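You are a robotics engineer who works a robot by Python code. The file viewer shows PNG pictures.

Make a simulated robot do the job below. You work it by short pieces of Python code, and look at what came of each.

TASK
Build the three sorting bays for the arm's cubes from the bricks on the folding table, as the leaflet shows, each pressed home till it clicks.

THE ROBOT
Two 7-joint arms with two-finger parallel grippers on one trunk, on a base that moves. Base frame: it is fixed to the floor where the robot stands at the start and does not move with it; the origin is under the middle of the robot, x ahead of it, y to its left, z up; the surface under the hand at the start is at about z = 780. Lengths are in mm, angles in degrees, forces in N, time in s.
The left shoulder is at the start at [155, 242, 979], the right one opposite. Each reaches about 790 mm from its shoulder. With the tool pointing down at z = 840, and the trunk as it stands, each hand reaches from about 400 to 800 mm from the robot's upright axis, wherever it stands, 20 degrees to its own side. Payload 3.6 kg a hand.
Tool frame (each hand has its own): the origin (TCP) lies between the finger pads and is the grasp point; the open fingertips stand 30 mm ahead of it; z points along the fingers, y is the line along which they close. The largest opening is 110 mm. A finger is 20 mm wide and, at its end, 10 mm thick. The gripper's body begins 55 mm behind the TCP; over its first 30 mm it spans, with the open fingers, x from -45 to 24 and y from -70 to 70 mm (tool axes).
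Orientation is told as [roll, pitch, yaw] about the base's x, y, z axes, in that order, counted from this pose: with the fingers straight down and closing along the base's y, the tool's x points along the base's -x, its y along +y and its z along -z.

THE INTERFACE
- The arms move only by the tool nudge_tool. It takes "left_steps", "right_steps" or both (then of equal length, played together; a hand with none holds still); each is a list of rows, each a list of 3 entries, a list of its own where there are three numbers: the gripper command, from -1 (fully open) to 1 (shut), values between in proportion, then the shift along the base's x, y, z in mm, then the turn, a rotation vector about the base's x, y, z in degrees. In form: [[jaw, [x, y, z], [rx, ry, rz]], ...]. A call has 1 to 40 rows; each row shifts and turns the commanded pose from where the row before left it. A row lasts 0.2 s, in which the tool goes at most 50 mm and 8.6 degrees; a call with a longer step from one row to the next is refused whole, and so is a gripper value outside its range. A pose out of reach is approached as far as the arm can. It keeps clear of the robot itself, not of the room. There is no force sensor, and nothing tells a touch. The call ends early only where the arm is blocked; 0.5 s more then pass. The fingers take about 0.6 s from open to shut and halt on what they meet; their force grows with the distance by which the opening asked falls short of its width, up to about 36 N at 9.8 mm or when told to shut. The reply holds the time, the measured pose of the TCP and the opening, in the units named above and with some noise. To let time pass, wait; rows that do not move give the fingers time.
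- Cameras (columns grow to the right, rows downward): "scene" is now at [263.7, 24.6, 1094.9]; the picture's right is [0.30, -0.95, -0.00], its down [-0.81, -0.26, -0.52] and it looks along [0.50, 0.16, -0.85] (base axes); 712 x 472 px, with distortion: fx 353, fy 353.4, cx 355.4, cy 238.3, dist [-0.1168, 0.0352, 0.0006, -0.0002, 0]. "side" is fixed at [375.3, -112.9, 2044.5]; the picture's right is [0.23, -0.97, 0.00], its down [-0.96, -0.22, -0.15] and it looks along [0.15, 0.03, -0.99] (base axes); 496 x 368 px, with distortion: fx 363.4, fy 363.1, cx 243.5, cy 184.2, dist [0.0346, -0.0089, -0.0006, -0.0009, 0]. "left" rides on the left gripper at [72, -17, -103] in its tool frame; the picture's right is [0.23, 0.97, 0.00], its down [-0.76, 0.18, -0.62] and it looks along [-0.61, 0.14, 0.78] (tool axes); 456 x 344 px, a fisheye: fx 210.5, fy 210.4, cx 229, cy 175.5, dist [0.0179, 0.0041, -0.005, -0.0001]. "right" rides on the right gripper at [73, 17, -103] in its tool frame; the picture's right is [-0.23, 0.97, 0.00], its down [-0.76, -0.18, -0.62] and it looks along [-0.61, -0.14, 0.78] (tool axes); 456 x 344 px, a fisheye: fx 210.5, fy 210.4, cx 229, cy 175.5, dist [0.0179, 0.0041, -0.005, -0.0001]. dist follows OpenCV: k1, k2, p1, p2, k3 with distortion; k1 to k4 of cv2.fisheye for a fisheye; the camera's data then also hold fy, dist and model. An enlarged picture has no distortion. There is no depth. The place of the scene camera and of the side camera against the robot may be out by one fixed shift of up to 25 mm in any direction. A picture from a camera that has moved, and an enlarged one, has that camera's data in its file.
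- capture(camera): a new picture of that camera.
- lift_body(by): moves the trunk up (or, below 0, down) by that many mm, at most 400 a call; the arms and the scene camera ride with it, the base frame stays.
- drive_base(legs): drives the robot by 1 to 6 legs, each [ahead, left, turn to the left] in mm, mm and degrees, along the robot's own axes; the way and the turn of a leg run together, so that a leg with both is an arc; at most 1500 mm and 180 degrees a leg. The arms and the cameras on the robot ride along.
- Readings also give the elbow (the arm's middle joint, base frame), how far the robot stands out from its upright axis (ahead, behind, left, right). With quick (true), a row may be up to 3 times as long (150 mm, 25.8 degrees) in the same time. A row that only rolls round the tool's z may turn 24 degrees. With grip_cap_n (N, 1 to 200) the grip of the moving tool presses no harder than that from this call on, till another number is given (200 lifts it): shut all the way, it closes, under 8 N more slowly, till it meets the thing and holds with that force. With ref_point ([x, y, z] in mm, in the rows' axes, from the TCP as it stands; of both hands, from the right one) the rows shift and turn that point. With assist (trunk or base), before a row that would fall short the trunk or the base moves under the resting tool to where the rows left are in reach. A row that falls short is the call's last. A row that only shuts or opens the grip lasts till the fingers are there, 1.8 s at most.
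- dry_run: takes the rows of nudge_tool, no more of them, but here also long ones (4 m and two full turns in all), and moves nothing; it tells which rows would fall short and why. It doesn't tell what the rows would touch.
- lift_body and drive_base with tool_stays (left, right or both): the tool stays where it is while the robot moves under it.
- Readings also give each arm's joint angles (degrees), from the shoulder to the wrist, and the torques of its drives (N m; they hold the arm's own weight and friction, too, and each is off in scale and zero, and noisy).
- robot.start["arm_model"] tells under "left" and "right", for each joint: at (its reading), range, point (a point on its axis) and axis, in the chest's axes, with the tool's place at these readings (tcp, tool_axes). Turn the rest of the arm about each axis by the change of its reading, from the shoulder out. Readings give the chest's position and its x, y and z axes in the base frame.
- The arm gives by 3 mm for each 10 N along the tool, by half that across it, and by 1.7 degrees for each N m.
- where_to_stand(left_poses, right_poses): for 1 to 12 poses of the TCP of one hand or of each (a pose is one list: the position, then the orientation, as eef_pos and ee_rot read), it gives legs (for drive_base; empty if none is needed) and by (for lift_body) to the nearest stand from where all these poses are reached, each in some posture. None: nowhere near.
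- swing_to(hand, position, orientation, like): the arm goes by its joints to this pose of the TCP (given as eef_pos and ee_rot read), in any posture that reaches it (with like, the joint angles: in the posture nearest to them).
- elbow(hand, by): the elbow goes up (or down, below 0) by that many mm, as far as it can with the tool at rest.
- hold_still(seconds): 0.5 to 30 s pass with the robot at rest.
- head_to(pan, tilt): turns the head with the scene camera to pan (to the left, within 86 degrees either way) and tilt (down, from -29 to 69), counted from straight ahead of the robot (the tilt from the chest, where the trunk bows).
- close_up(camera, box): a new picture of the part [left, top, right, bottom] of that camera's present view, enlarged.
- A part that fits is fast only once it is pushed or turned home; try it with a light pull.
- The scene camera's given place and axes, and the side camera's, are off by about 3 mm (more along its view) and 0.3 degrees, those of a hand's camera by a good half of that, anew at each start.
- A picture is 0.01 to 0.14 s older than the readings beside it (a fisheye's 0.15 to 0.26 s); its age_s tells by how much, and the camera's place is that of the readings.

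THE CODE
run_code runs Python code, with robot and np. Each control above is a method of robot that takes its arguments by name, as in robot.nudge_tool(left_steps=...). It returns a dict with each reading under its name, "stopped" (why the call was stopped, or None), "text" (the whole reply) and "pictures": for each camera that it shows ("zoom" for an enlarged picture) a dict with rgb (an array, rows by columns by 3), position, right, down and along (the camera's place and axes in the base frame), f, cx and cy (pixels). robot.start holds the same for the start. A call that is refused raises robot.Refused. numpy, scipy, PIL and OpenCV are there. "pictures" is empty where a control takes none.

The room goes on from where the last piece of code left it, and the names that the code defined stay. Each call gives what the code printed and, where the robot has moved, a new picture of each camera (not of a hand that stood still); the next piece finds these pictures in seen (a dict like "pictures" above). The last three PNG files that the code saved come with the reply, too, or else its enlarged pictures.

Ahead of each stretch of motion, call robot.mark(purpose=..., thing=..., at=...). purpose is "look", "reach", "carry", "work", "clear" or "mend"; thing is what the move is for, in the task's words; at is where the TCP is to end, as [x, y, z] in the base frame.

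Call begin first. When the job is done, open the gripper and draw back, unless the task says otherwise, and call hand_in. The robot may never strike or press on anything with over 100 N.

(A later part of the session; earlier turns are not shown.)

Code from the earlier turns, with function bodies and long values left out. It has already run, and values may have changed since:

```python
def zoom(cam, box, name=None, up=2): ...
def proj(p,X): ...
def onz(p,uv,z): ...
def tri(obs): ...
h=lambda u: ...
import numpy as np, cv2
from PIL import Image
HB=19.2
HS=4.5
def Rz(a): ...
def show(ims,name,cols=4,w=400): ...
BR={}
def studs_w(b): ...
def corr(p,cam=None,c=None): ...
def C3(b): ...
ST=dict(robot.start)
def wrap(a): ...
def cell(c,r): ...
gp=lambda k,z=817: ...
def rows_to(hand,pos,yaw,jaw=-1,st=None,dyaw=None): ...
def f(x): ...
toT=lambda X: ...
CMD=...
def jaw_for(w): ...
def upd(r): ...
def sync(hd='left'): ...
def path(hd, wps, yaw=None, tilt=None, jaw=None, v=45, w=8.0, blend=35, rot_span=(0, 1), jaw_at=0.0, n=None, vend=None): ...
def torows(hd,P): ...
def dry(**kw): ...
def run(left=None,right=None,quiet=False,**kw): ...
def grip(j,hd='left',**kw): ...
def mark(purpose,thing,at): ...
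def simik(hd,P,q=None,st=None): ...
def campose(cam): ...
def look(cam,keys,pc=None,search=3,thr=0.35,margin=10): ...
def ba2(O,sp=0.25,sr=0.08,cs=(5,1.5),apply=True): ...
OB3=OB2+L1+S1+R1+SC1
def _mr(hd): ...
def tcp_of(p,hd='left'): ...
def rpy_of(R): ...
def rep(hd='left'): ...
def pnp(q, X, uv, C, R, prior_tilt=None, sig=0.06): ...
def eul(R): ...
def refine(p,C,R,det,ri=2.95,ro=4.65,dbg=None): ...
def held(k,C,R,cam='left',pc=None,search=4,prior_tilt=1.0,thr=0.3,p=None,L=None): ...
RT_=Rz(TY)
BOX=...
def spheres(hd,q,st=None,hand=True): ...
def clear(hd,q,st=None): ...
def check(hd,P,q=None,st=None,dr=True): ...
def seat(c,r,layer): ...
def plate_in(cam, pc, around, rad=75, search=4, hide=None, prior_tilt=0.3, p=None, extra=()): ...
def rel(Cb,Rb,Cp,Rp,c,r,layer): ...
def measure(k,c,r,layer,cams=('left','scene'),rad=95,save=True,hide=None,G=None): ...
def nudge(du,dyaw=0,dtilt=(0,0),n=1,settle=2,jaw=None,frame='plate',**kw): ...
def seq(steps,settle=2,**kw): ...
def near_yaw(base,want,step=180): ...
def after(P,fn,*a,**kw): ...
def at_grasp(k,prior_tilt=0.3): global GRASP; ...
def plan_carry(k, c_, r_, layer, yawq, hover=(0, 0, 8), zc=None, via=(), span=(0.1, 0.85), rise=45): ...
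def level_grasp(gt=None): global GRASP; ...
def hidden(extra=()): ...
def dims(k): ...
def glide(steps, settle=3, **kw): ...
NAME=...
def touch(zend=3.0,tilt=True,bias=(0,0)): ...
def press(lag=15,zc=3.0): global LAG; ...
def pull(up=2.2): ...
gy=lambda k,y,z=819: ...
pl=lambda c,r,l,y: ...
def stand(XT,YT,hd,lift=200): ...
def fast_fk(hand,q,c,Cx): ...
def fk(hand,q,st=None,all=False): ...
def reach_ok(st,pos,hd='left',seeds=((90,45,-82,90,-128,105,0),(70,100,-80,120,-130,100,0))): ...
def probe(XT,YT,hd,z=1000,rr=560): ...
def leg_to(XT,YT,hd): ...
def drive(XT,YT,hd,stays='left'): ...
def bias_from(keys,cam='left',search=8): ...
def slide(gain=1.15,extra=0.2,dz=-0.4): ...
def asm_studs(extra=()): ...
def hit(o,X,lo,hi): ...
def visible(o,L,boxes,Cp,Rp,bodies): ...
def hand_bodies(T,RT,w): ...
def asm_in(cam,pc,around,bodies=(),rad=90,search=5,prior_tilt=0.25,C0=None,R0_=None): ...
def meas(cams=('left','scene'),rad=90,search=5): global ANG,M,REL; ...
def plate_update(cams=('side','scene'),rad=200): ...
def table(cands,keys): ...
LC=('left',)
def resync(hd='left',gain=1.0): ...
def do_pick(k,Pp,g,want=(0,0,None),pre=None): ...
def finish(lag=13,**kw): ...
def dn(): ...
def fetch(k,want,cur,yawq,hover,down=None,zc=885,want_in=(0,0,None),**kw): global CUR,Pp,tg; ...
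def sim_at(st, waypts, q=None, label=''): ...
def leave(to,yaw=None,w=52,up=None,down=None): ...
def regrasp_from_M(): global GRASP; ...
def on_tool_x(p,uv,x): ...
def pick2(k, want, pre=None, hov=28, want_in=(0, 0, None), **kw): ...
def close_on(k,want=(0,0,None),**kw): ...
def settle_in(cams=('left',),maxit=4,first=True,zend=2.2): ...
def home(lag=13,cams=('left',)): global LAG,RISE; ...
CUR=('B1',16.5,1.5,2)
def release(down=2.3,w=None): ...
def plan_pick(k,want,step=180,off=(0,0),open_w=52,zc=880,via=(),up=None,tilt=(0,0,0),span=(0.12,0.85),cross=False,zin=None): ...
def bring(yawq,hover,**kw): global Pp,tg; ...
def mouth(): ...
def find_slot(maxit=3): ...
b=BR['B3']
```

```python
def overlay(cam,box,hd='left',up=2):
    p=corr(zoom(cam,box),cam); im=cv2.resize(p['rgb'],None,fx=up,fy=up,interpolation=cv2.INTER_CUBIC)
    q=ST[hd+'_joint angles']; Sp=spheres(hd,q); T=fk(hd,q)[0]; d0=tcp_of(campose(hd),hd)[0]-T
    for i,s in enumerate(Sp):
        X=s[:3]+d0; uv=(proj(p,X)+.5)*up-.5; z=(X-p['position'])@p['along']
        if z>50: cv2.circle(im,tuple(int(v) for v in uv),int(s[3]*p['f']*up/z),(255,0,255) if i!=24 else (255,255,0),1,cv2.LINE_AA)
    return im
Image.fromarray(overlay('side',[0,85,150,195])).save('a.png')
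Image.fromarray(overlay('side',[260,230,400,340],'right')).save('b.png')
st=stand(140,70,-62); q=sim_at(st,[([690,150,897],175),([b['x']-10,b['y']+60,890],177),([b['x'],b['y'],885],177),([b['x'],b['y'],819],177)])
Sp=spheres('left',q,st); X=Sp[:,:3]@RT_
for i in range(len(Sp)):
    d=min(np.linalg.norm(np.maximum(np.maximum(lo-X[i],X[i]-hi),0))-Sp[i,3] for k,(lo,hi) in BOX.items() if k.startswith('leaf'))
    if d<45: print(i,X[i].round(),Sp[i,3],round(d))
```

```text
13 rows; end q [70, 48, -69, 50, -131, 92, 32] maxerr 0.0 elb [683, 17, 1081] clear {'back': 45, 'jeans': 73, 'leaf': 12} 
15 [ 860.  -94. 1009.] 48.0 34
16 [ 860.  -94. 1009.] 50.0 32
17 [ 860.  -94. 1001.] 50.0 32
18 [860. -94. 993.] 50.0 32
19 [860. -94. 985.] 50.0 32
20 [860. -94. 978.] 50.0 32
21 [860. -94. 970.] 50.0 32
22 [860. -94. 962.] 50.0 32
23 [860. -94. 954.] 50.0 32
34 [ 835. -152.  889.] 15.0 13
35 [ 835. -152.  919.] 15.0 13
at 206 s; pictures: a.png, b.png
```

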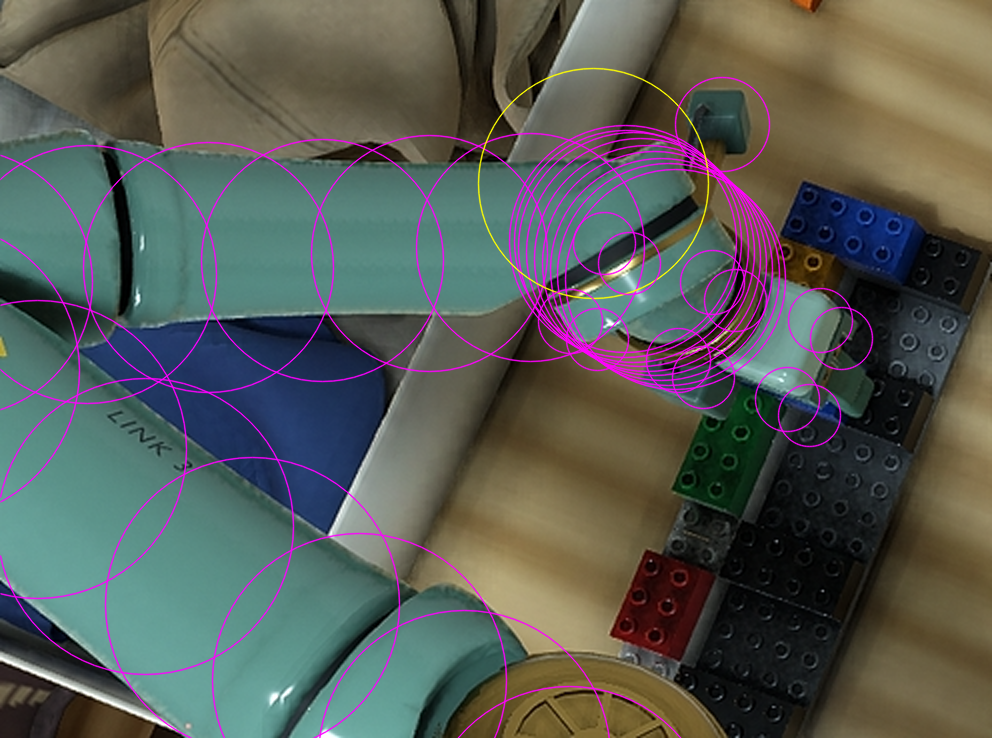

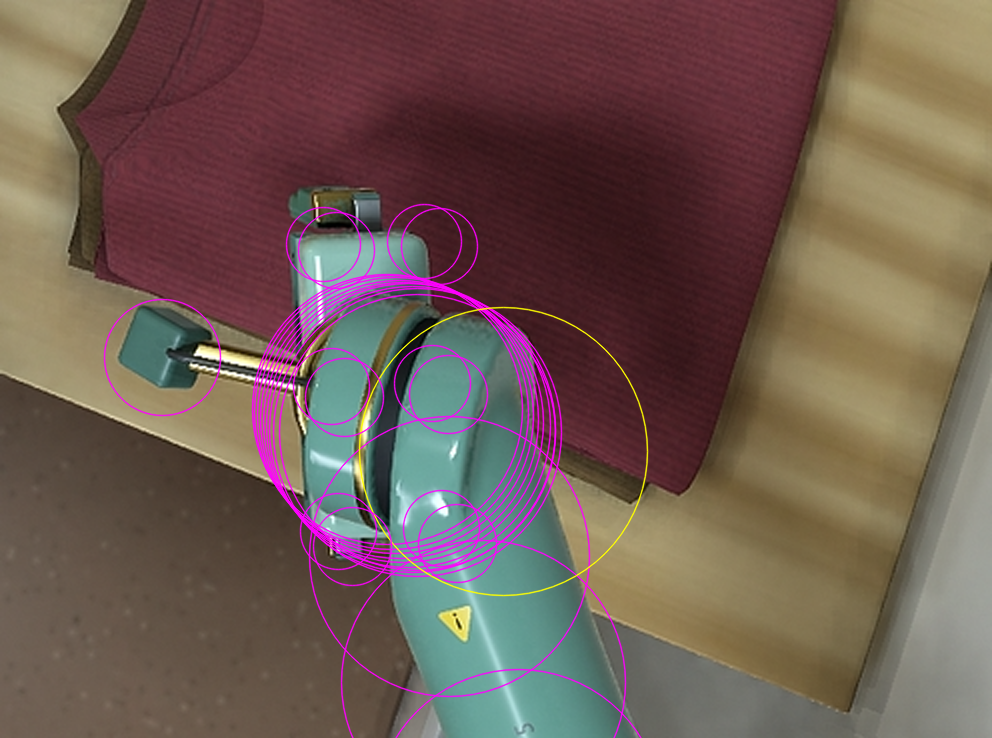

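```python
def leave(to,yaw=None,w=52,up=None,down=None,via=()):
    Pr=release(down=down or dn()); p=CMD['left']['pos']
    Pu=after(Pr,path,'left',[[p[0],p[1],up or to[2]]]+list(via)+[to],yaw=yaw,tilt=[0,0,0],jaw=jaw_for(w),jaw_at=0.35,blend=25,rot_span=(0.2,1))
    Pu+= [Pu[-1]]
    check('left',Pr+Pu,dr=False); t=dry(left=Pr+Pu)
    if 'every row' not in t: raise RuntimeError(t)
    mark('clear',NAME[CUR[0]],to); run(left=Pr+Pu)
leave([730,120,897],yaw=176,w=80,down=4.3)
mark('reach',NAME['B3'],[BR['B3']['x'],BR['B3']['y'],819])
r=drive(140,70,-60)
bias_from(['B3','W4b'],'side',search=4); bias_from(['B3'],'scene',search=7)
b=BR['B3']
Pp,g=plan_pick('B3',177,up=0,zc=885,cross=True,open_w=80,via=[[b['x']-10,b['y']+70,890]],zin=43)
check('left',Pp)
Image.fromarray(np.zeros((8,8,3),np.uint8)).save('a.png')
```

```text
13 rows; end q [71, 60, -71, 102, -138, 106, 37] maxerr 0.0 elb [627, 390, 1107] clear {} 
t=209.1 left tcp [730.6 120.  893.7] [  0.08   0.28 176.14] err [ 0.6  0.  -3.3] [-0.1  -0.27  0.14] w 79.8 q [73, 61, -75, 102, -136, 103, 39] elb [626, 391, 1115]
leg [ 46.6 -43.1 -25.2]
base [150.4, 50.7, -59.3] T [142.  72.   0.] chest [175.8, 6.9, 1187.6] out [411.0, 303.0, 634.0, 586.0]
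t=213.0 left tcp [729.8 126.7 893. ] [  0.28   0.18 176.48] err [-0.2  6.7 -4. ] [-0.29 -0.16  0.48] w 79.8 q [60, 115, -87, 120, -110, 64, 46] elb [608, 328, 1252]
side B3 vs map [ 0.1 -0.   0.2] [ 0.2 -0.1 -0. ] 0.06 8 0.06
side W4b vs map [-0.6  0.2  1.5] [-0.  -0.1 -0. ] -0.04 4 0.01
scene B3 vs map [ 0.6 -3.1 -0.1] [ 0.5 -3.1 -0. ] 0.03 8 0.02
13 rows; end q [74, 44, -71, 48, -133, 96, 30] maxerr 0.1 elb [678, 18, 1094] clear {'back': 45, 'leaf': 13} every row is in reach
at 213 s; pictures: scene, right, left, side, a.png
```

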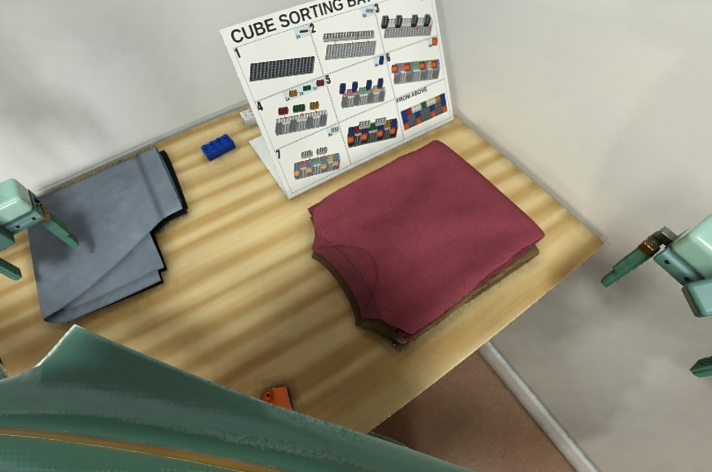

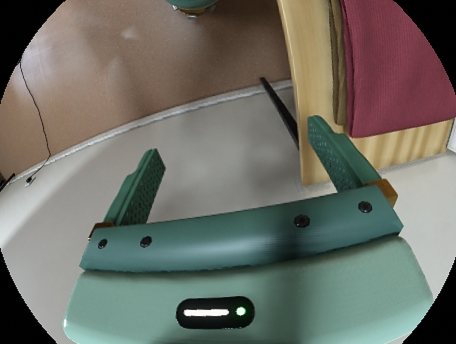

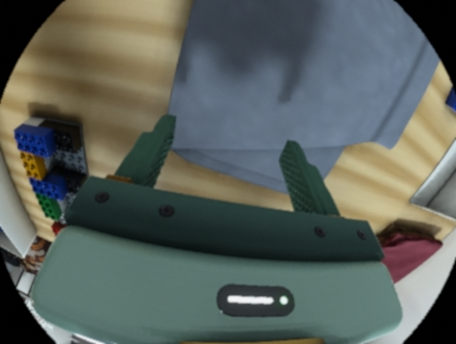

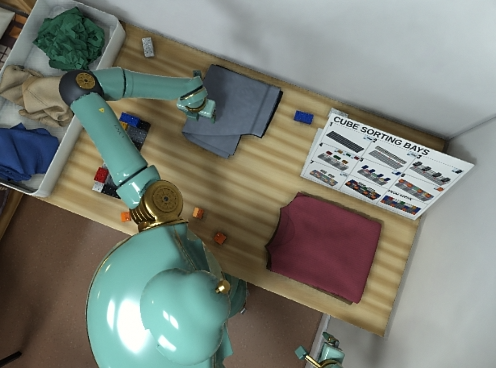

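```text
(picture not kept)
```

```python
pick2('B3',177,up=0,zc=885,cross=True,open_w=80,via=[[b['x']-10,b['y']+70,890]],want_in=(0,0,15))
PB=corr(zoom('left',[290,20,456,230],'a.png'),'left')
SB=corr(zoom('scene',[130,0,360,210],'b.png'),'scene')
bias_from(['W4b'],'left',search=5)
```

```text
13 rows; end q [74, 44, -71, 48, -133, 96, 30] maxerr 0.1 elb [678, 18, 1094] clear {'back': 45, 'leaf': 13} 
t=215.8 left tcp [ 835.7 -216.6  846.8] [ -0.21  -0.01 177.58] err [-2.   0.  -0.8] [ 0.21 -0.   -0.02] w 79.8 q [75, 45, -73, 50, -131, 95, 32] elb [683, 21, 1098]
B3 in tool [ 0.51  2.02 44.67] yaw diff -0.05 n 8 rms 0.031 vs map [-1.6 -1.8 -2.5]
t=217.1 left tcp [ 838.9 -218.5  816.8] [ -0.2   -0.07 177.57] err [ 0.9  0.1 -1.1] [ 0.2   0.06 -0.03] w 79.8 q [73, 41, -72, 42, -130, 91, 30] elb [669, 7, 1083]
B3 in tool [-3.03 -0.48 13.7 ] yaw diff -0.09 n 8 rms 0.027 vs map [-1.7 -1.2 -1.5]
t=218.2 left tcp [ 834.7 -217.9  818.3] [ -0.11   0.06 177.55] err [-0.4  0.1 -1. ] [ 0.11 -0.06 -0.04] w 62.5 q [73, 42, -73, 45, -130, 91, 31] elb [675, 10, 1083]
B3 in tool [-0.25  0.01 14.07] yaw diff -0.19 n 8 rms 0.037 vs map [-3.2 -1.2 -0.4]
left W4b vs map [-2.6 -1.  -0.4] [-2.5 -0.6  0. ] -0.21 8 0.02
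at 218 s; pictures: scene, left, side, a.png, b.png
```

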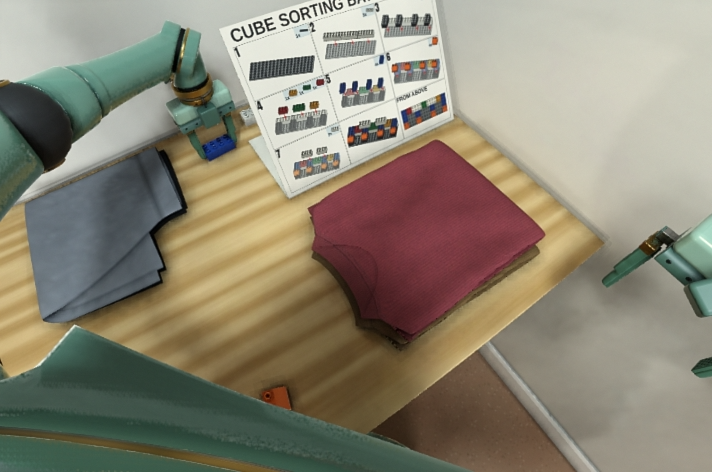

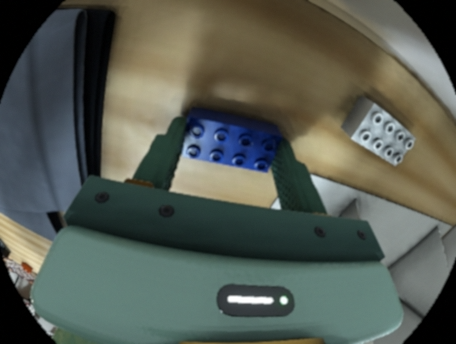

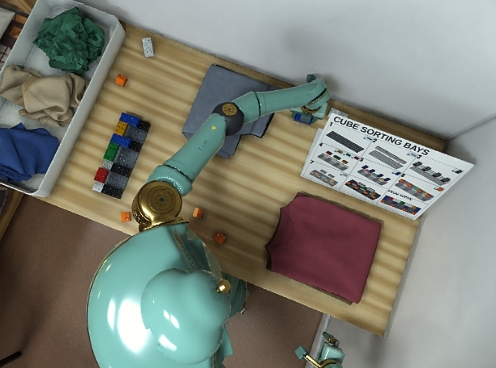

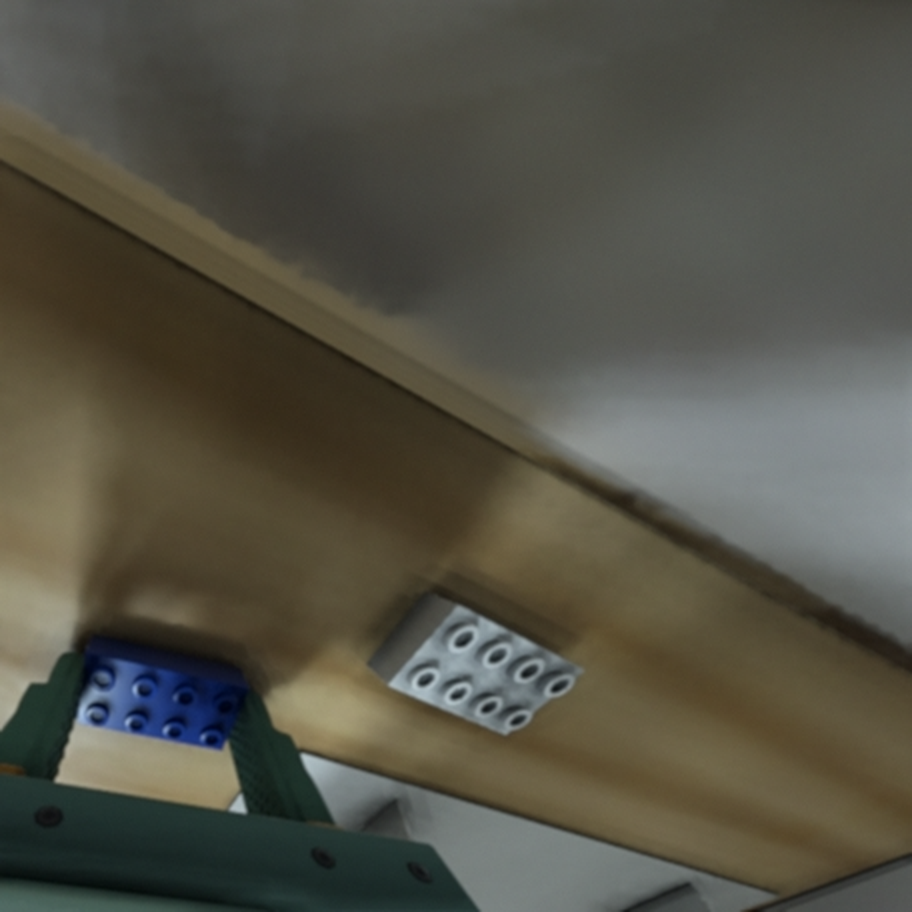

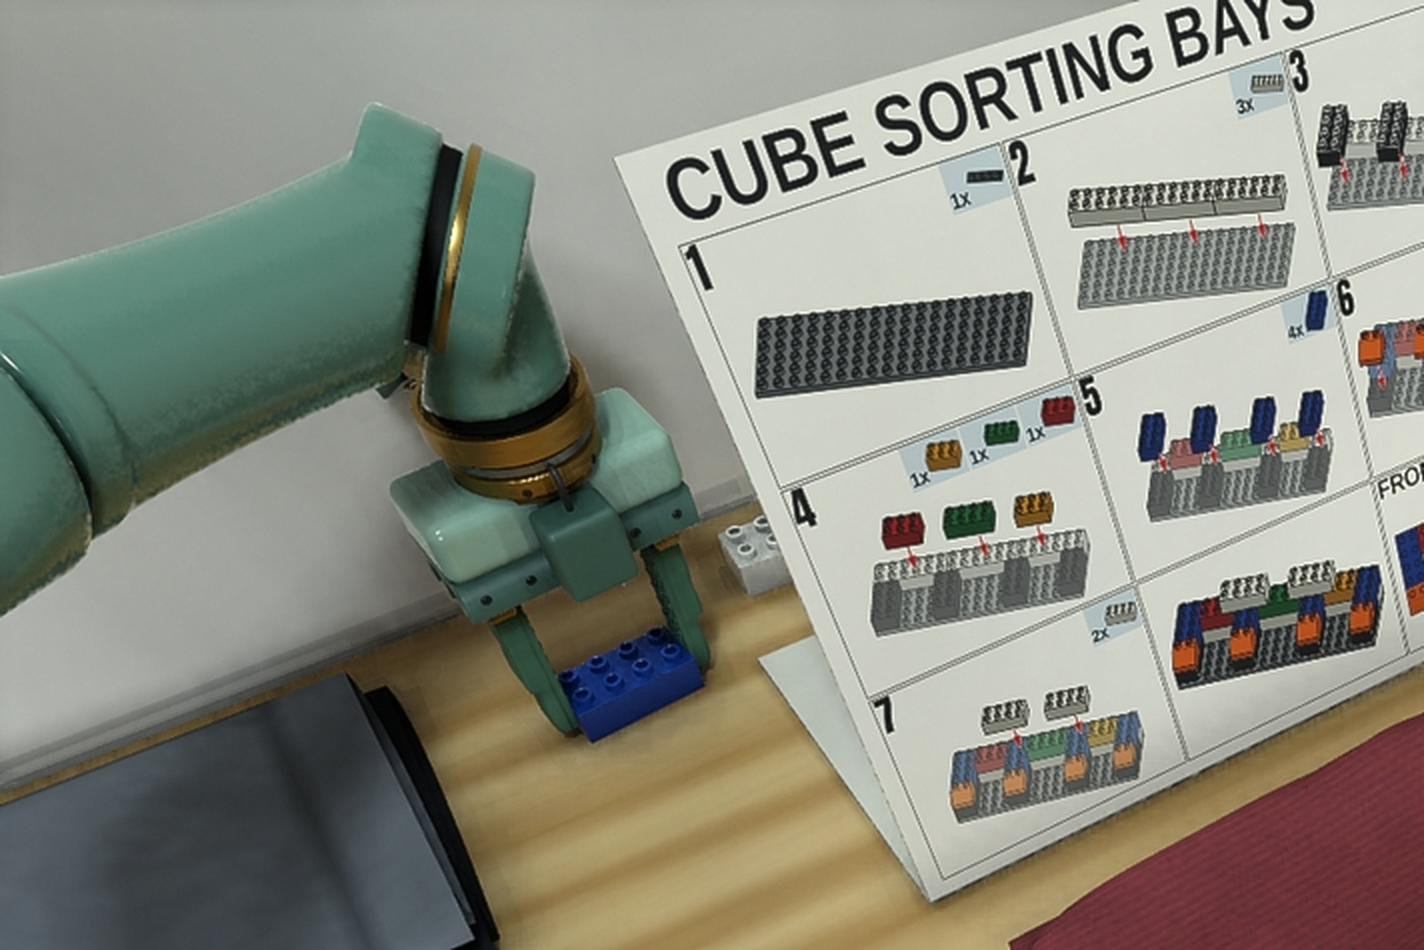

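```python
lf2=corr(zoom('side',[285,90,496,250]),'side')
X,e=tri([(SB,h((616,158))),(lf2,h((245,106)))]); print('leaflet corner',toT(X).round(1),np.round(e,1))
for uv in((400,800),(690,885),(300,753),(778,893)): print(toT(onz(PB,h(uv),784)).round())
SC_C=corr(zoom('scene',[400,0,660,260],'b.png'),'scene')
CUR=('B3',5.5,1.5,2); c=CMD['left']; p=c['pos']
Pp=path('left',[[p[0],p[1],885],[p[0]-15,p[1]+75,895],[655,190,900]],yaw=174,blend=25); Pp+=[Pp[-1]]
check('left',Pp)
mark('carry',NAME['B3'],seat(5.5,1.5,2)+[0,0,15]); run(left=Pp)
r=drive(15,30,-8)
plate_update(('scene','side'))
```

```text
leaflet corner [ 806.1 -161.  1046.3] [0.4 0.4]
[ 835. -245.  784.]
[ 833. -501.  784.]
[ 846. -174.  784.]
[ 847. -573.  784.]
15 rows; end q [58, 130, -96, 134, -113, 53, 46] maxerr 0.2 elb [547, 362, 1296] clear {'back': 48, 'leaf': 10} every row is in reach
t=221.3 left tcp [655.3 190.2 901.2] [ -0.15   0.08 174.26] err [0.3 0.2 1.2] [ 0.08 -0.06  0.26] w 62.5 q [59, 130, -97, 134, -113, 53, 46] elb [543, 366, 1295]
leg [-99.7 -95.2  51.3]
base [16.9, 27.8, -7.0] T [13. 30.  0.] chest [69.4, 21.4, 1187.3] out [707.0, 298.0, 447.0, 586.0]
t=229.3 left tcp [650.9 204.8 900.8] [ -0.18   0.3  175.35] err [-4.1 14.8  0.8] [ 0.1  -0.29  1.35] w 62.5 q [81, 30, -75, 63, -141, 107, -1] elb [406, 358, 1108]
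scene plate [547.61 374.95 792.15] [547.96 375.25 791.68] [ 0.03  0.01 -6.17] 93 0.07
side plate [547.36 375.65 791.53] [547.34 375.6  791.68] [ 0.01 -0.06 -6.19] 51 0.17
at 229 s; pictures: scene, right, left, side, b.png
```

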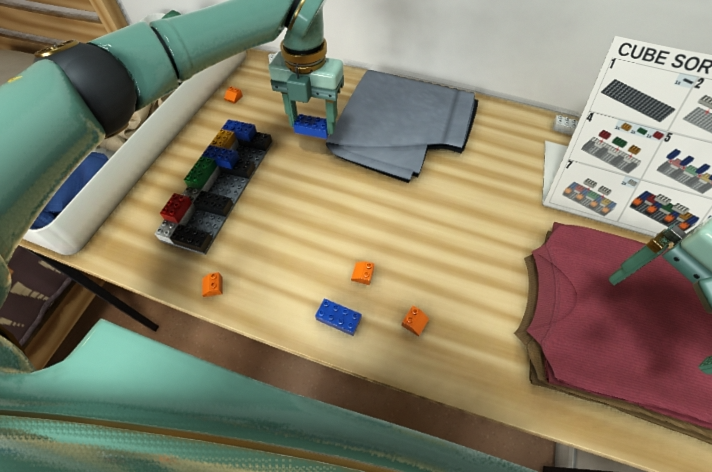

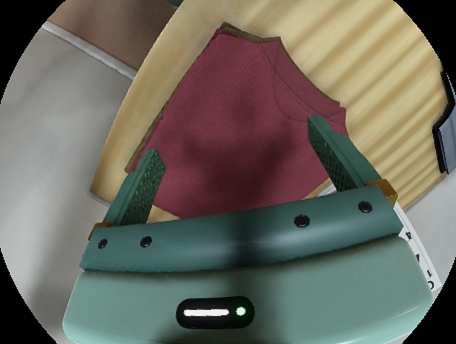

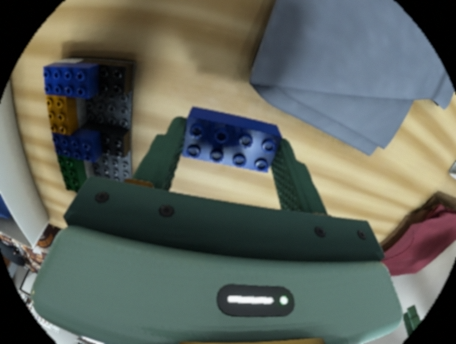

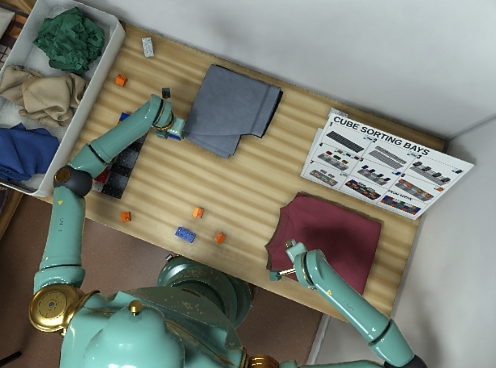

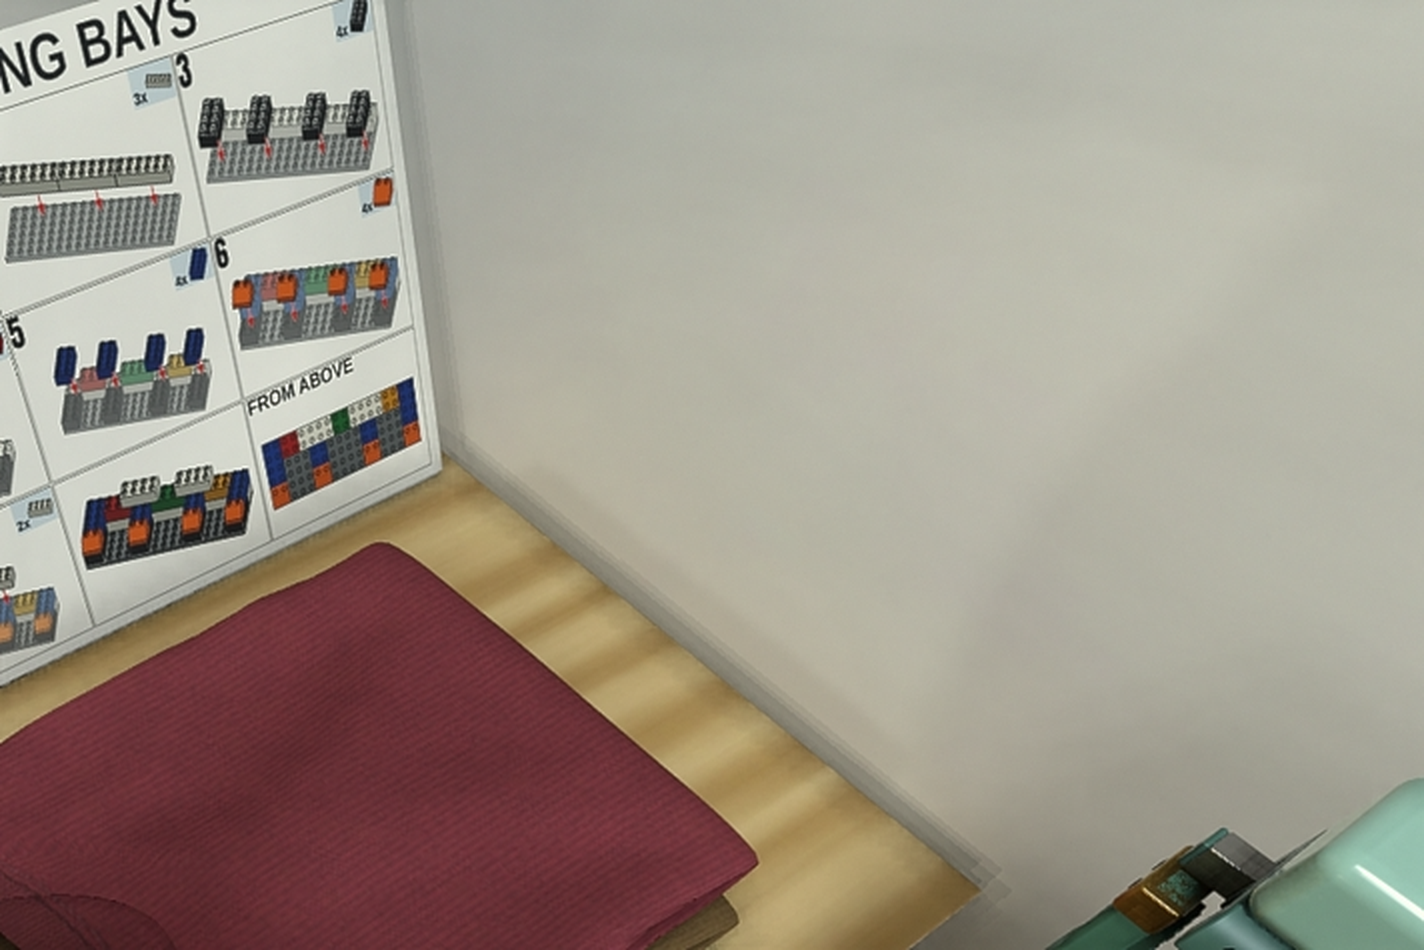

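```python
BR['PL'].update(x=547.6,y=375.4,yaw=-6.18)
bring(173,(0,0,27.5),zc=901,span=(0,0.8))
def mouth(g=0.7):
    u,v,z=REL; u=(u+0.15)*g; v*=g; a=ANG
    glide([(-u*0.6,-v*0.6,-(z-21.5)*0.5,-a[2]*0.6,-a[0]*.6,-a[1]*.6),(-u*0.4,-v*0.4,-(z-21.5)*0.5,-a[2]*0.4,-a[0]*.4,-a[1]*.4),(0,0,-2.2),(0,0,-2.2)]); meas(LC)
if np.linalg.norm(REL[:2])<5: mouth(0.85)
```

```text
11 rows; end q [63, 73, -69, 101, -131, 94, 1] maxerr 0.2 elb [255, 534, 1123] clear {} 
t=231.5 left tcp [502.1 394.8 871.1] [ -0.04  -0.26 173.85] err [ 0.3 -1.1 -0. ] [-0.04  0.33 -0.16] w 62.5 q [63, 73, -70, 102, -131, 94, 1] elb [257, 536, 1124]
left: rel [ 0.77 -0.26 27.4 ] ang [ 0.02 -0.03 -0.02] | brick n=8 rms=0.03 sd=[0.09 0.02 0.15] in tool [-0.29  0.04 14.36] | asm n=35 rms=0.11 [546.62 373.99 790.69] [ 0.02  0.32 -6.35]
REL [ 0.77 -0.26 27.4 ] [ 0.02 -0.03 -0.02]
t=233.0 left tcp [499.3 395.7 860.9] [ -0.05  -0.27 173.76] err [-1.8 -0.5  0.1] [-0.01  0.3  -0.27] w 62.5 q [62, 72, -70, 101, -131, 92, 2] elb [252, 532, 1122]
left: rel [-0.51 -0.34 17.29] ang [ 0.04 -0.02 -0.06] | brick n=8 rms=0.02 sd=[0.09 0.02 0.15] in tool [-0.27  0.04 14.33] | asm n=30 rms=0.11 [545.11 374.82 790.61] [ 0.02  0.34 -6.41]
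REL [-0.51 -0.34 17.29] [ 0.04 -0.02 -0.06]
at 233 s; pictures: scene, left, side, a.png
```

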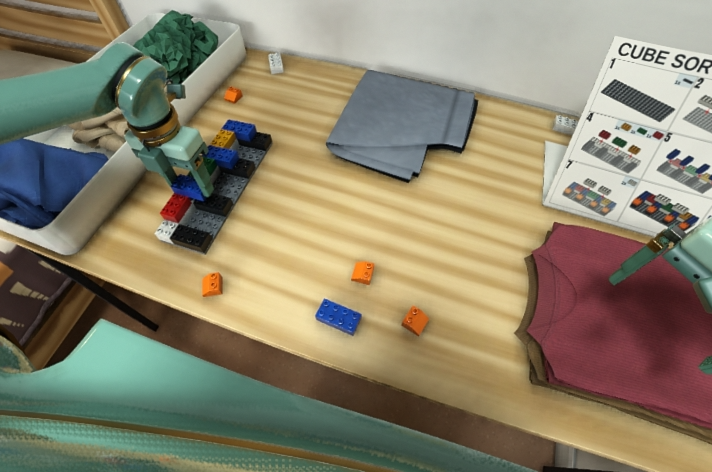

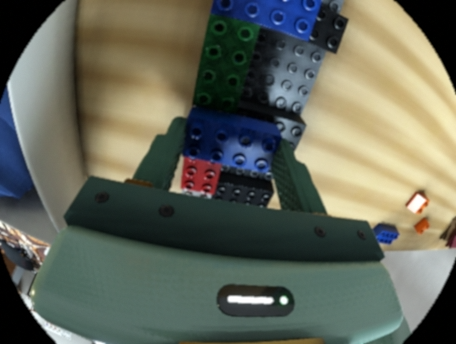

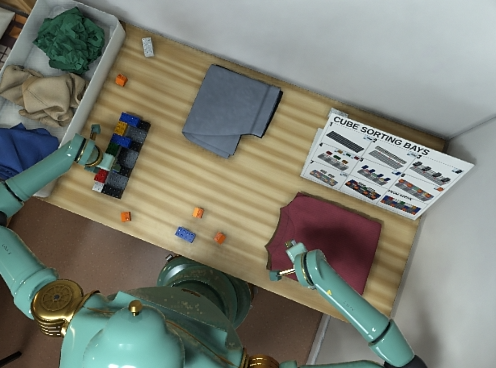

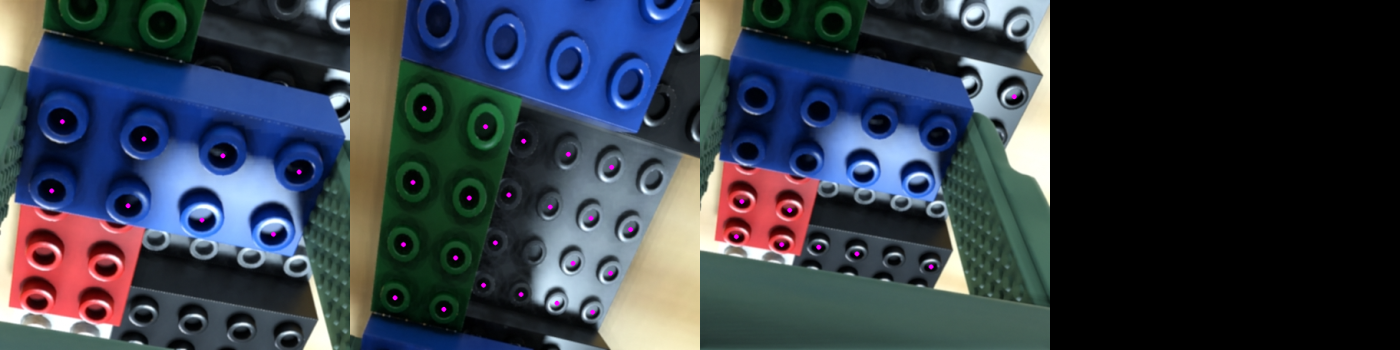

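```python
REL[0]*=0.5; REL[1]*=0.7
finish(lag=13)
Pr=release(down=dn())
for want in(167,-13):
    Pp,g=after(Pr,plan_pick,'B2',want,zc=890,cross=True,open_w=84); check('left',Pr+Pp)
```

```text
t=234.5 left tcp [500.7 394.7 846.3] [ -0.07  -0.34 173.94] err [-0.7 -1.7  0.5] [ 0.06  0.34 -0.14] w 62.5 q [61, 71, -70, 99, -131, 91, 2] elb [256, 531, 1114]
left: rel [-0.05  0.02  3.48] ang [ 0.06  0.2  -0.14] | brick n=8 rms=0.02 sd=[0.09 0.02 0.15] in tool [-0.27  0.04 14.33] | asm n=33 rms=0.10 [546.31 373.73 789.92] [ 0.04  0.19 -6.14]
REL [-0.05  0.02  3.48] [ 0.06  0.2  -0.14]
t=236.0 left tcp [501.9 395.9 843.5] [ -0.06   0.03 173.9 ] err [ 0.5 -0.6 12.9] [ 0.01 -0.02 -0.18] w 62.5 q [60, 71, -70, 99, -131, 90, 2] elb [259, 529, 1114]
[2.12, 1.61, 0.43, -0.04, -0.03, -1.15, -0.04]
left: rel [-0.14 -0.01 -0.01] ang [ 0.12 -0.05 -0.12] | brick n=8 rms=0.03 sd=[0.09 0.02 0.15] in tool [-0.28  0.04 14.33] | asm n=33 rms=0.08 [547.65 374.82 790.63] [ 0.    0.13 -6.2 ]
REL [-0.14 -0.01 -0.01] [ 0.12 -0.05 -0.12]
t=237.3 left tcp [500.9 395.4 845.8] [ -0.11  -0.49 173.82] err [-0.5 -1.1 -0.4] [ 0.11  0.48 -0.26] w 62.5 q [60, 71, -70, 100, -131, 91, 2] elb [257, 532, 1112]
left: rel [-0.18 -0.01  0.01] ang [ 0.05 -0.02 -0.1 ] | brick n=8 rms=0.02 sd=[0.09 0.02 0.15] in tool [-0.29  0.04 14.33] | asm n=33 rms=0.09 [546.14 374.33 792.47] [ 0.04  0.67 -6.27]
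REL [-0.18 -0.01  0.01] [ 0.05 -0.02 -0.1 ]
brick rose by 2.3
16 rows; end q [63, 33, -91, 126, -162, 111, 51] maxerr 0.2 elb [358, 378, 1023] clear {} every row is in reach
33 rows; end q [78, 31, -107, 126, -149, 95, -114] maxerr 0.2 elb [394, 364, 1079] clear {} every row is in reach
at 237 s; pictures: scene, left, side, a.png
```

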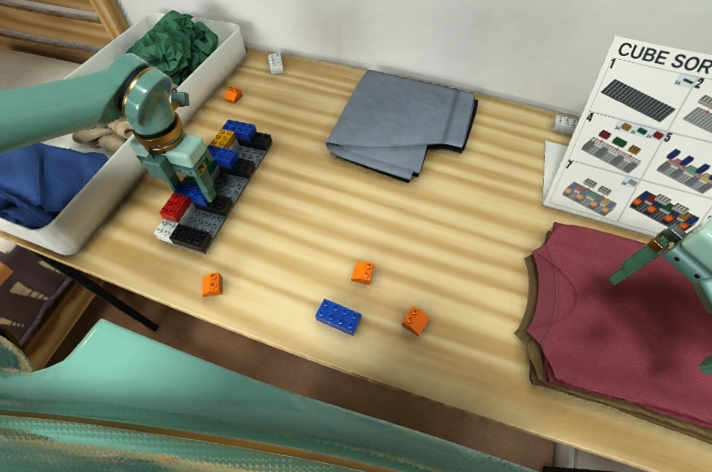

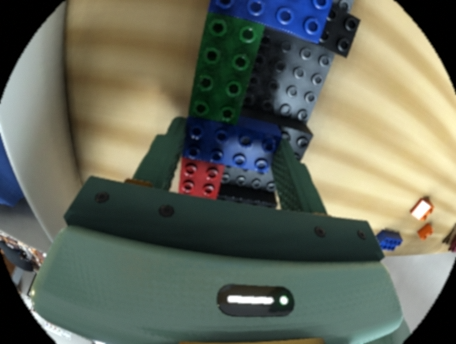

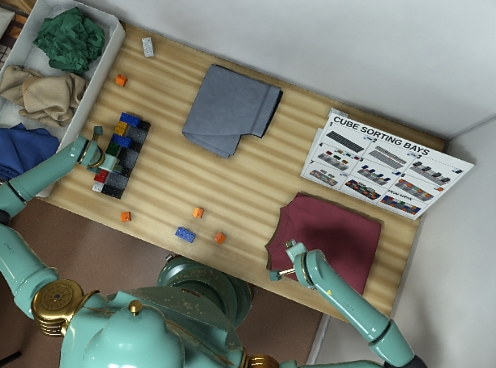

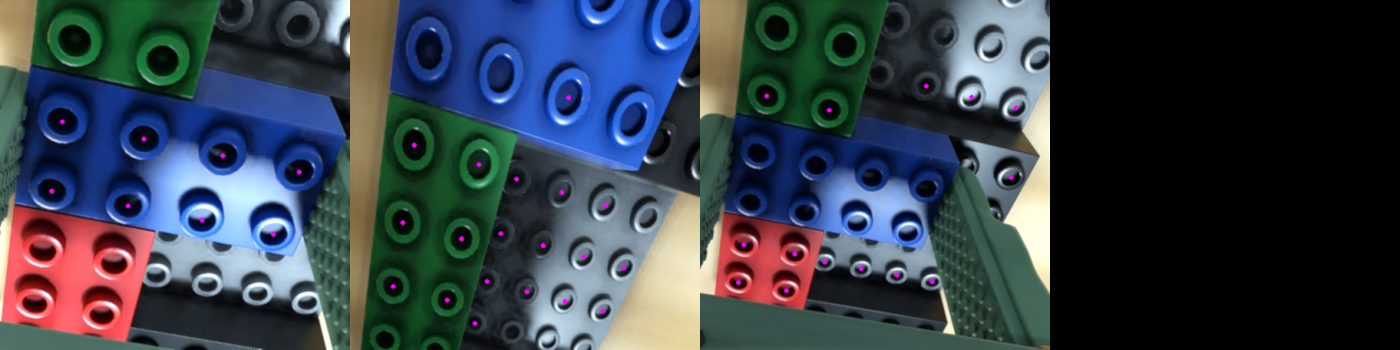

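```python
fetch('B2',167,(0.5,1.5,2),173,None,zc=890,cross=True,open_w=84)
bring(173,(-5.5,0,9),zc=895,via=[[420,250,895]])
```

```text
16 rows; end q [63, 33, -91, 126, -162, 111, 51] maxerr 0.2 elb [358, 378, 1023] clear {} 
t=241.1 left tcp [332.2  89.3 819.5] [ -0.31  -0.21 167.04] err [-1.4 -0.4  0.1] [ 0.35  0.14 -0.2 ] w 84.5 q [71, 32, -100, 126, -155, 103, 59] elb [380, 370, 1049]
B2 in tool [ 0.01 -0.74 16.23] yaw diff -0.05 n 8 rms 0.03 vs map [-1.3  0.5 -1.4]
t=242.0 left tcp [334.1  89.3 819.1] [ -0.15  -0.14 167.04] err [ 0.3 -1.1  1.1] [ 0.18  0.1  -0.19] w 62.2 q [71, 32, -100, 126, -155, 103, 59] elb [380, 371, 1053]
B2 in tool [-0.08  0.05 15.74] yaw diff -0.07 n 8 rms 0.028 vs map [ 0.4 -0.4 -1.2]
scene plate [548.11 374.81 791.74] [548.16 374.85 791.68] [ 0.04 -0.02 -6.1 ] 55 0.08
side plate [547.72 375.37 790.92] [547.61 375.08 791.68] [-0.07 -0.04 -6.12] 84 0.19
15 rows; end q [74, 85, -92, 118, -128, 80, 13] maxerr 0.2 elb [204, 560, 1162] clear {} 
t=245.1 left tcp [416.7 404.8 854.1] [  0.04   0.1  173.87] err [-0.5  0.4 -0.2] [-0.21 -0.22 -0.1 ] w 62.2 q [73, 86, -91, 118, -128, 80, 14] elb [201, 560, 1159]
left: rel [-5.47 -0.07  9.46] ang [0.04 0.03 0.08] | brick n=8 rms=0.03 sd=[0.09 0.03 0.15] in tool [-0.12  0.05 15.82] | asm n=22 rms=0.09 [547.52 374.34 790.46] [-0.03 -0.02 -6.28]
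REL [-5.47 -0.07  9.46] [0.04 0.03 0.08]
at 245 s; pictures: scene, left, side, a.png
```

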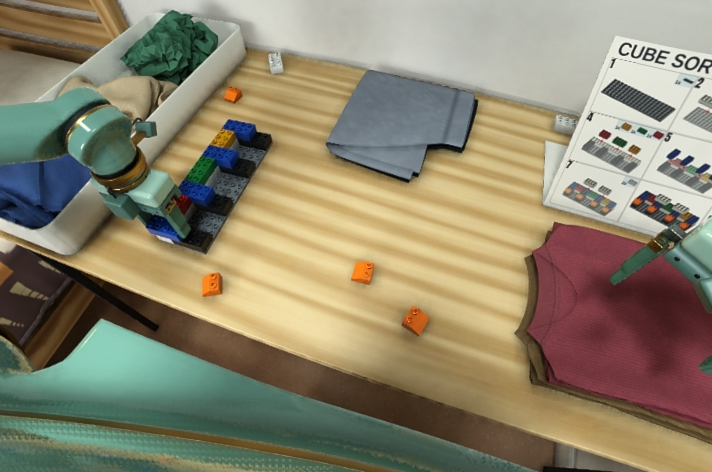

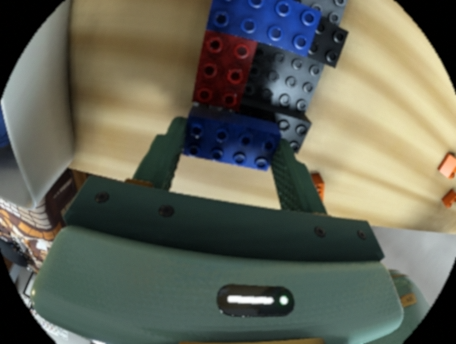

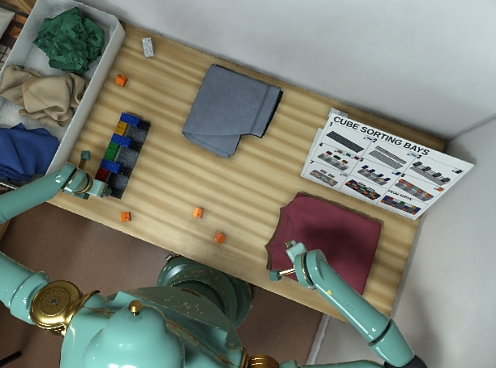

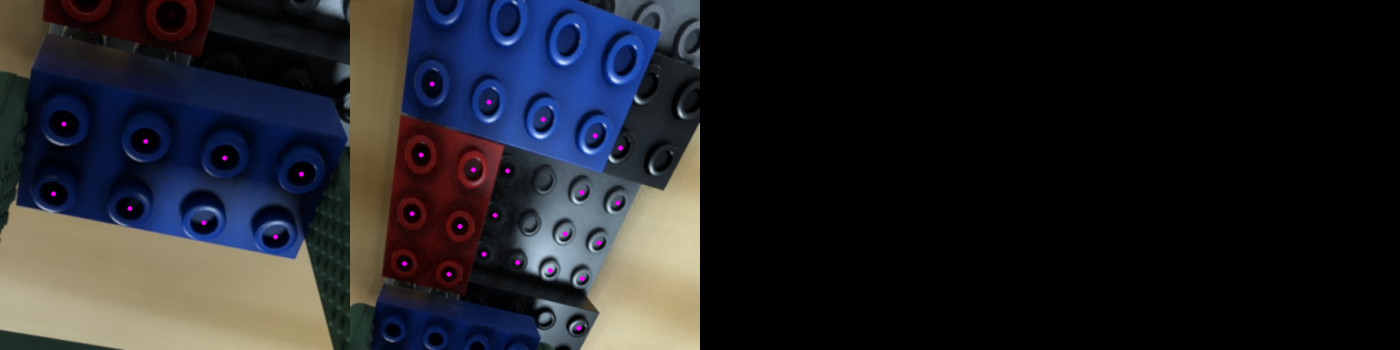

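```python
finish(lag=13)
for k in('O1','O2','O3','O4'): print(k,C3(BR[k]).round(1),round(BR[k]['yaw'],1))
```

```text
t=246.6 left tcp [423.1 403.7 848.4] [ -0.22   0.05 173.99] err [ 0.4 -0.3  1.3] [ 0.09 -0.17  0.1 ] w 62.2 q [73, 84, -91, 117, -128, 80, 14] elb [209, 559, 1156]
left: rel [ 0.35 -1.09  4.4 ] ang [0.21 0.11 0.08] | brick n=8 rms=0.03 sd=[0.09 0.02 0.15] in tool [-0.12  0.05 15.82] | asm n=21 rms=0.09 [548.34 375.2  789.91] [ 0.03 -0.08 -6.15]
REL [ 0.35 -1.09  4.4 ] [0.21 0.11 0.08]
t=247.9 left tcp [422.9 403.1 849.4] [ -0.15   0.   173.8 ] err [ 0.6 -2.5  2.5] [ 0.03 -0.11 -0.01] w 62.2 q [72, 84, -91, 116, -128, 79, 13] elb [209, 558, 1159]
left: rel [ 0.29 -1.02  4.48] ang [0.18 0.14 0.08] | brick n=8 rms=0.03 sd=[0.09 0.02 0.16] in tool [-0.13  0.06 15.82] | asm n=20 rms=0.09 [548.07 374.09 790.62] [ 0.    0.01 -6.35]
REL [ 0.29 -1.02  4.48] [0.18 0.14 0.08]
t=249.2 left tcp [420.9 406.3 847.8] [  0.05   0.21 173.72] err [-1.2 -0.9  1.2] [-0.19 -0.29 -0.01] w 62.2 q [72, 85, -91, 116, -128, 78, 13] elb [207, 559, 1159]
left: rel [-0.24  0.    3.51] ang [-0.08 -0.06  0.03] | brick n=8 rms=0.03 sd=[0.09 0.02 0.15] in tool [-0.13  0.06 15.82] | asm n=20 rms=0.10 [546.46 376.13 790.16] [ 0.02 -0.02 -6.36]
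REL [-0.24  0.    3.51] [-0.08 -0.06  0.03]
t=250.7 left tcp [422.3 406.2 844.3] [ -0.07   0.04 173.8 ] err [ 0.2 -1.  12.5] [-0.06 -0.14  0.06] w 62.2 q [72, 84, -91, 115, -127, 78, 13] elb [207, 558, 1158]
[-0.87, 0.88, -1.66, -0.74, -0.2, -0.82, 0.14]
left: rel [-0.13 -0.02  0.17] ang [-0.12  0.06  0.04] | brick n=8 rms=0.03 sd=[0.09 0.02 0.15] in tool [-0.11  0.05 15.78] | asm n=20 rms=0.09 [547.74 376.3  789.73] [ 0.18  0.09 -6.31]
REL [-0.13 -0.02  0.17] [-0.12  0.06  0.04]
t=252.0 left tcp [420.3 407.  845.7] [  0.04  -0.19 173.94] err [-1.8 -0.2 -1.7] [-0.14  0.1   0.21] w 62.2 q [72, 85, -91, 116, -128, 79, 13] elb [209, 558, 1159]
left: rel [-0.14 -0.03  0.21] ang [-0.03  0.03  0.04] | brick n=8 rms=0.03 sd=[0.09 0.03 0.15] in tool [-0.11  0.05 15.78] | asm n=19 rms=0.09 [545.59 377.36 790.67] [-0.    0.31 -6.16]
REL [-0.14 -0.03  0.21] [-0.03  0.03  0.04]
brick rose by 1.4
O1 [819.9 459.2 804.6] 163.4
O2 [416.1  67.1 804.6] 85.6
O3 [349.9 -27.7 804.6] -113.3
O4 [345.2 306.3 804.6] 111.5
at 252 s; pictures: scene, left, side, a.png
```

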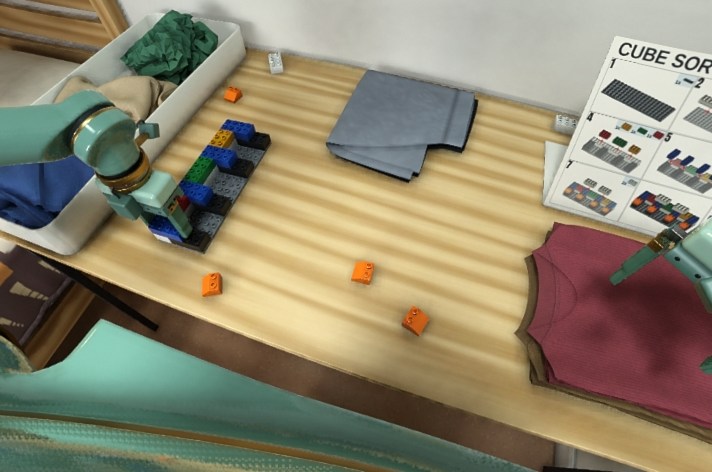

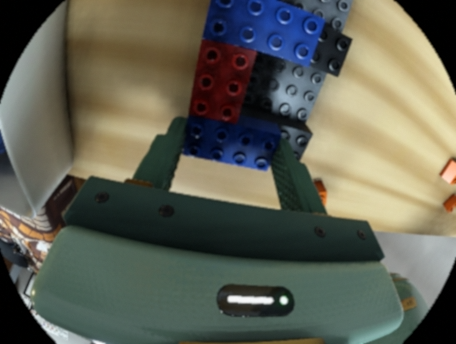

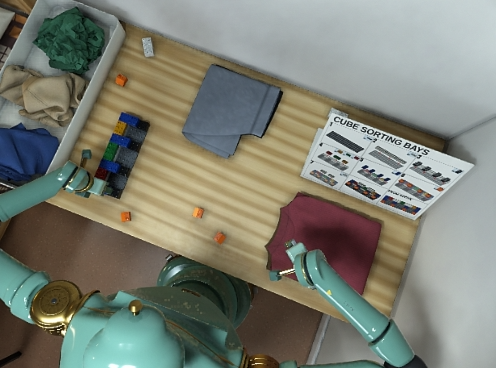

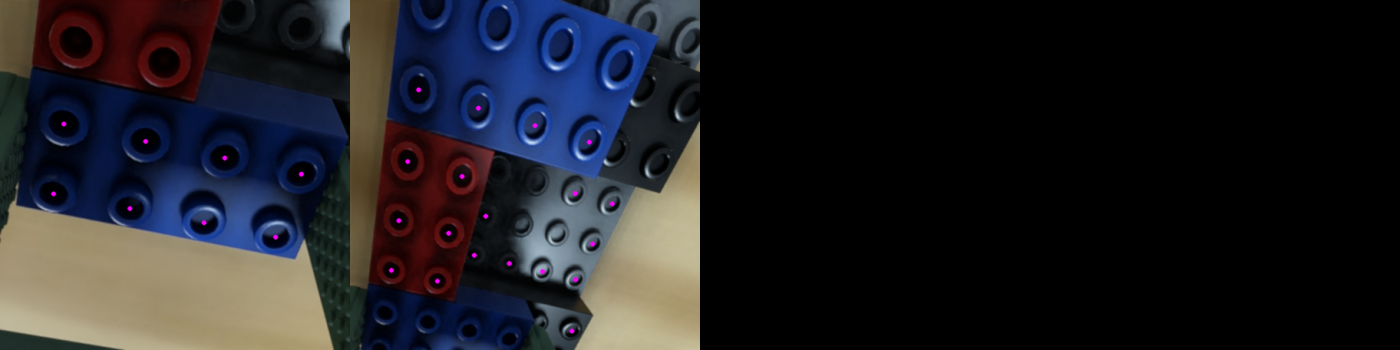

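```python
def slope_edges(a=15.8,x0=0.0,lip=4.5):
    zt=-HS; zb=-HS-HB; zl=zb+lip
    V=dict(tb1=(-a,-a,zt),tb2=(-a,a,zt),tf1=(x0,-a,zt),tf2=(x0,a,zt),l1=(a,-a,zl),l2=(a,a,zl),f1=(a,-a,zb),f2=(a,a,zb),b1=(-a,-a,zb),b2=(-a,a,zb))
    sl=np.array([zt-zl,0,a-x0]); sl=sl/np.linalg.norm(sl)
    N=dict(top=(0,0,1),back=(-1,0,0),s1=(0,-1,0),s2=(0,1,0),front=(1,0,0),slope=sl,bot=(0,0,-1))
    E=[('tb1','tb2','top','back'),('tf1','tf2','top','slope'),('tb1','tf1','top','s1'),('tb2','tf2','top','s2'),('tf1','l1','slope','s1'),('tf2','l2','slope','s2'),('l1','l2','slope','front'),('f1','f2','front','bot'),('b1','b2','back','bot'),('tb1','b1','back','s1'),('tb2','b2','back','s2'),('b1','f1','s1','bot'),('b2','f2','s2','bot'),('l1','f1','front','s1'),('l2','f2','front','s2')]
    return [(np.array(V[i],float),np.array(V[j],float),np.array(N[m],float),np.array(N[n],float)) for i,j,m,n in E]
def draw_edges(q,C,R,E,up=2):
    im=cv2.resize(q['rgb'],None,fx=up,fy=up,interpolation=cv2.INTER_CUBIC); o=R.T@(q['position']-C)
    for a,b,n1,n2 in E:
        if n1@(o-a)>0 or n2@(o-a)>0:
            for t in np.linspace(0,1,9):
                uv=(proj(q,C+R@(a+(b-a)*t))+.5)*up-.5; cv2.circle(im,tuple(int(v*8) for v in uv),10,(0,255,255),-1,cv2.LINE_AA,3)
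    return im
ims=[]
for cam,k,p,d in OB3:
    if cam=='scene' and k in('O2','O3','O4') and len(ims)<3 or (cam=='left' and k=='O2' and p['position'][2]<1000):
        q=corr(p); bb=BR[k]; uv=np.array([a[1] for a in d]); W=onz(q,uv,bb['z']); C=C3(bb)+(W-studs_w(bb)).mean(0)
        im=draw_edges(q,C,Rz(bb['yaw']),slope_edges()); c=(proj(q,C-[0,0,12])*2).astype(int)
        ims.append(im[max(c[1]-280,0):c[1]+280,max(c[0]-280,0):c[0]+280])
show(ims,'a.png',2,700)
```

```text
at 252 s; pictures: a.png
```

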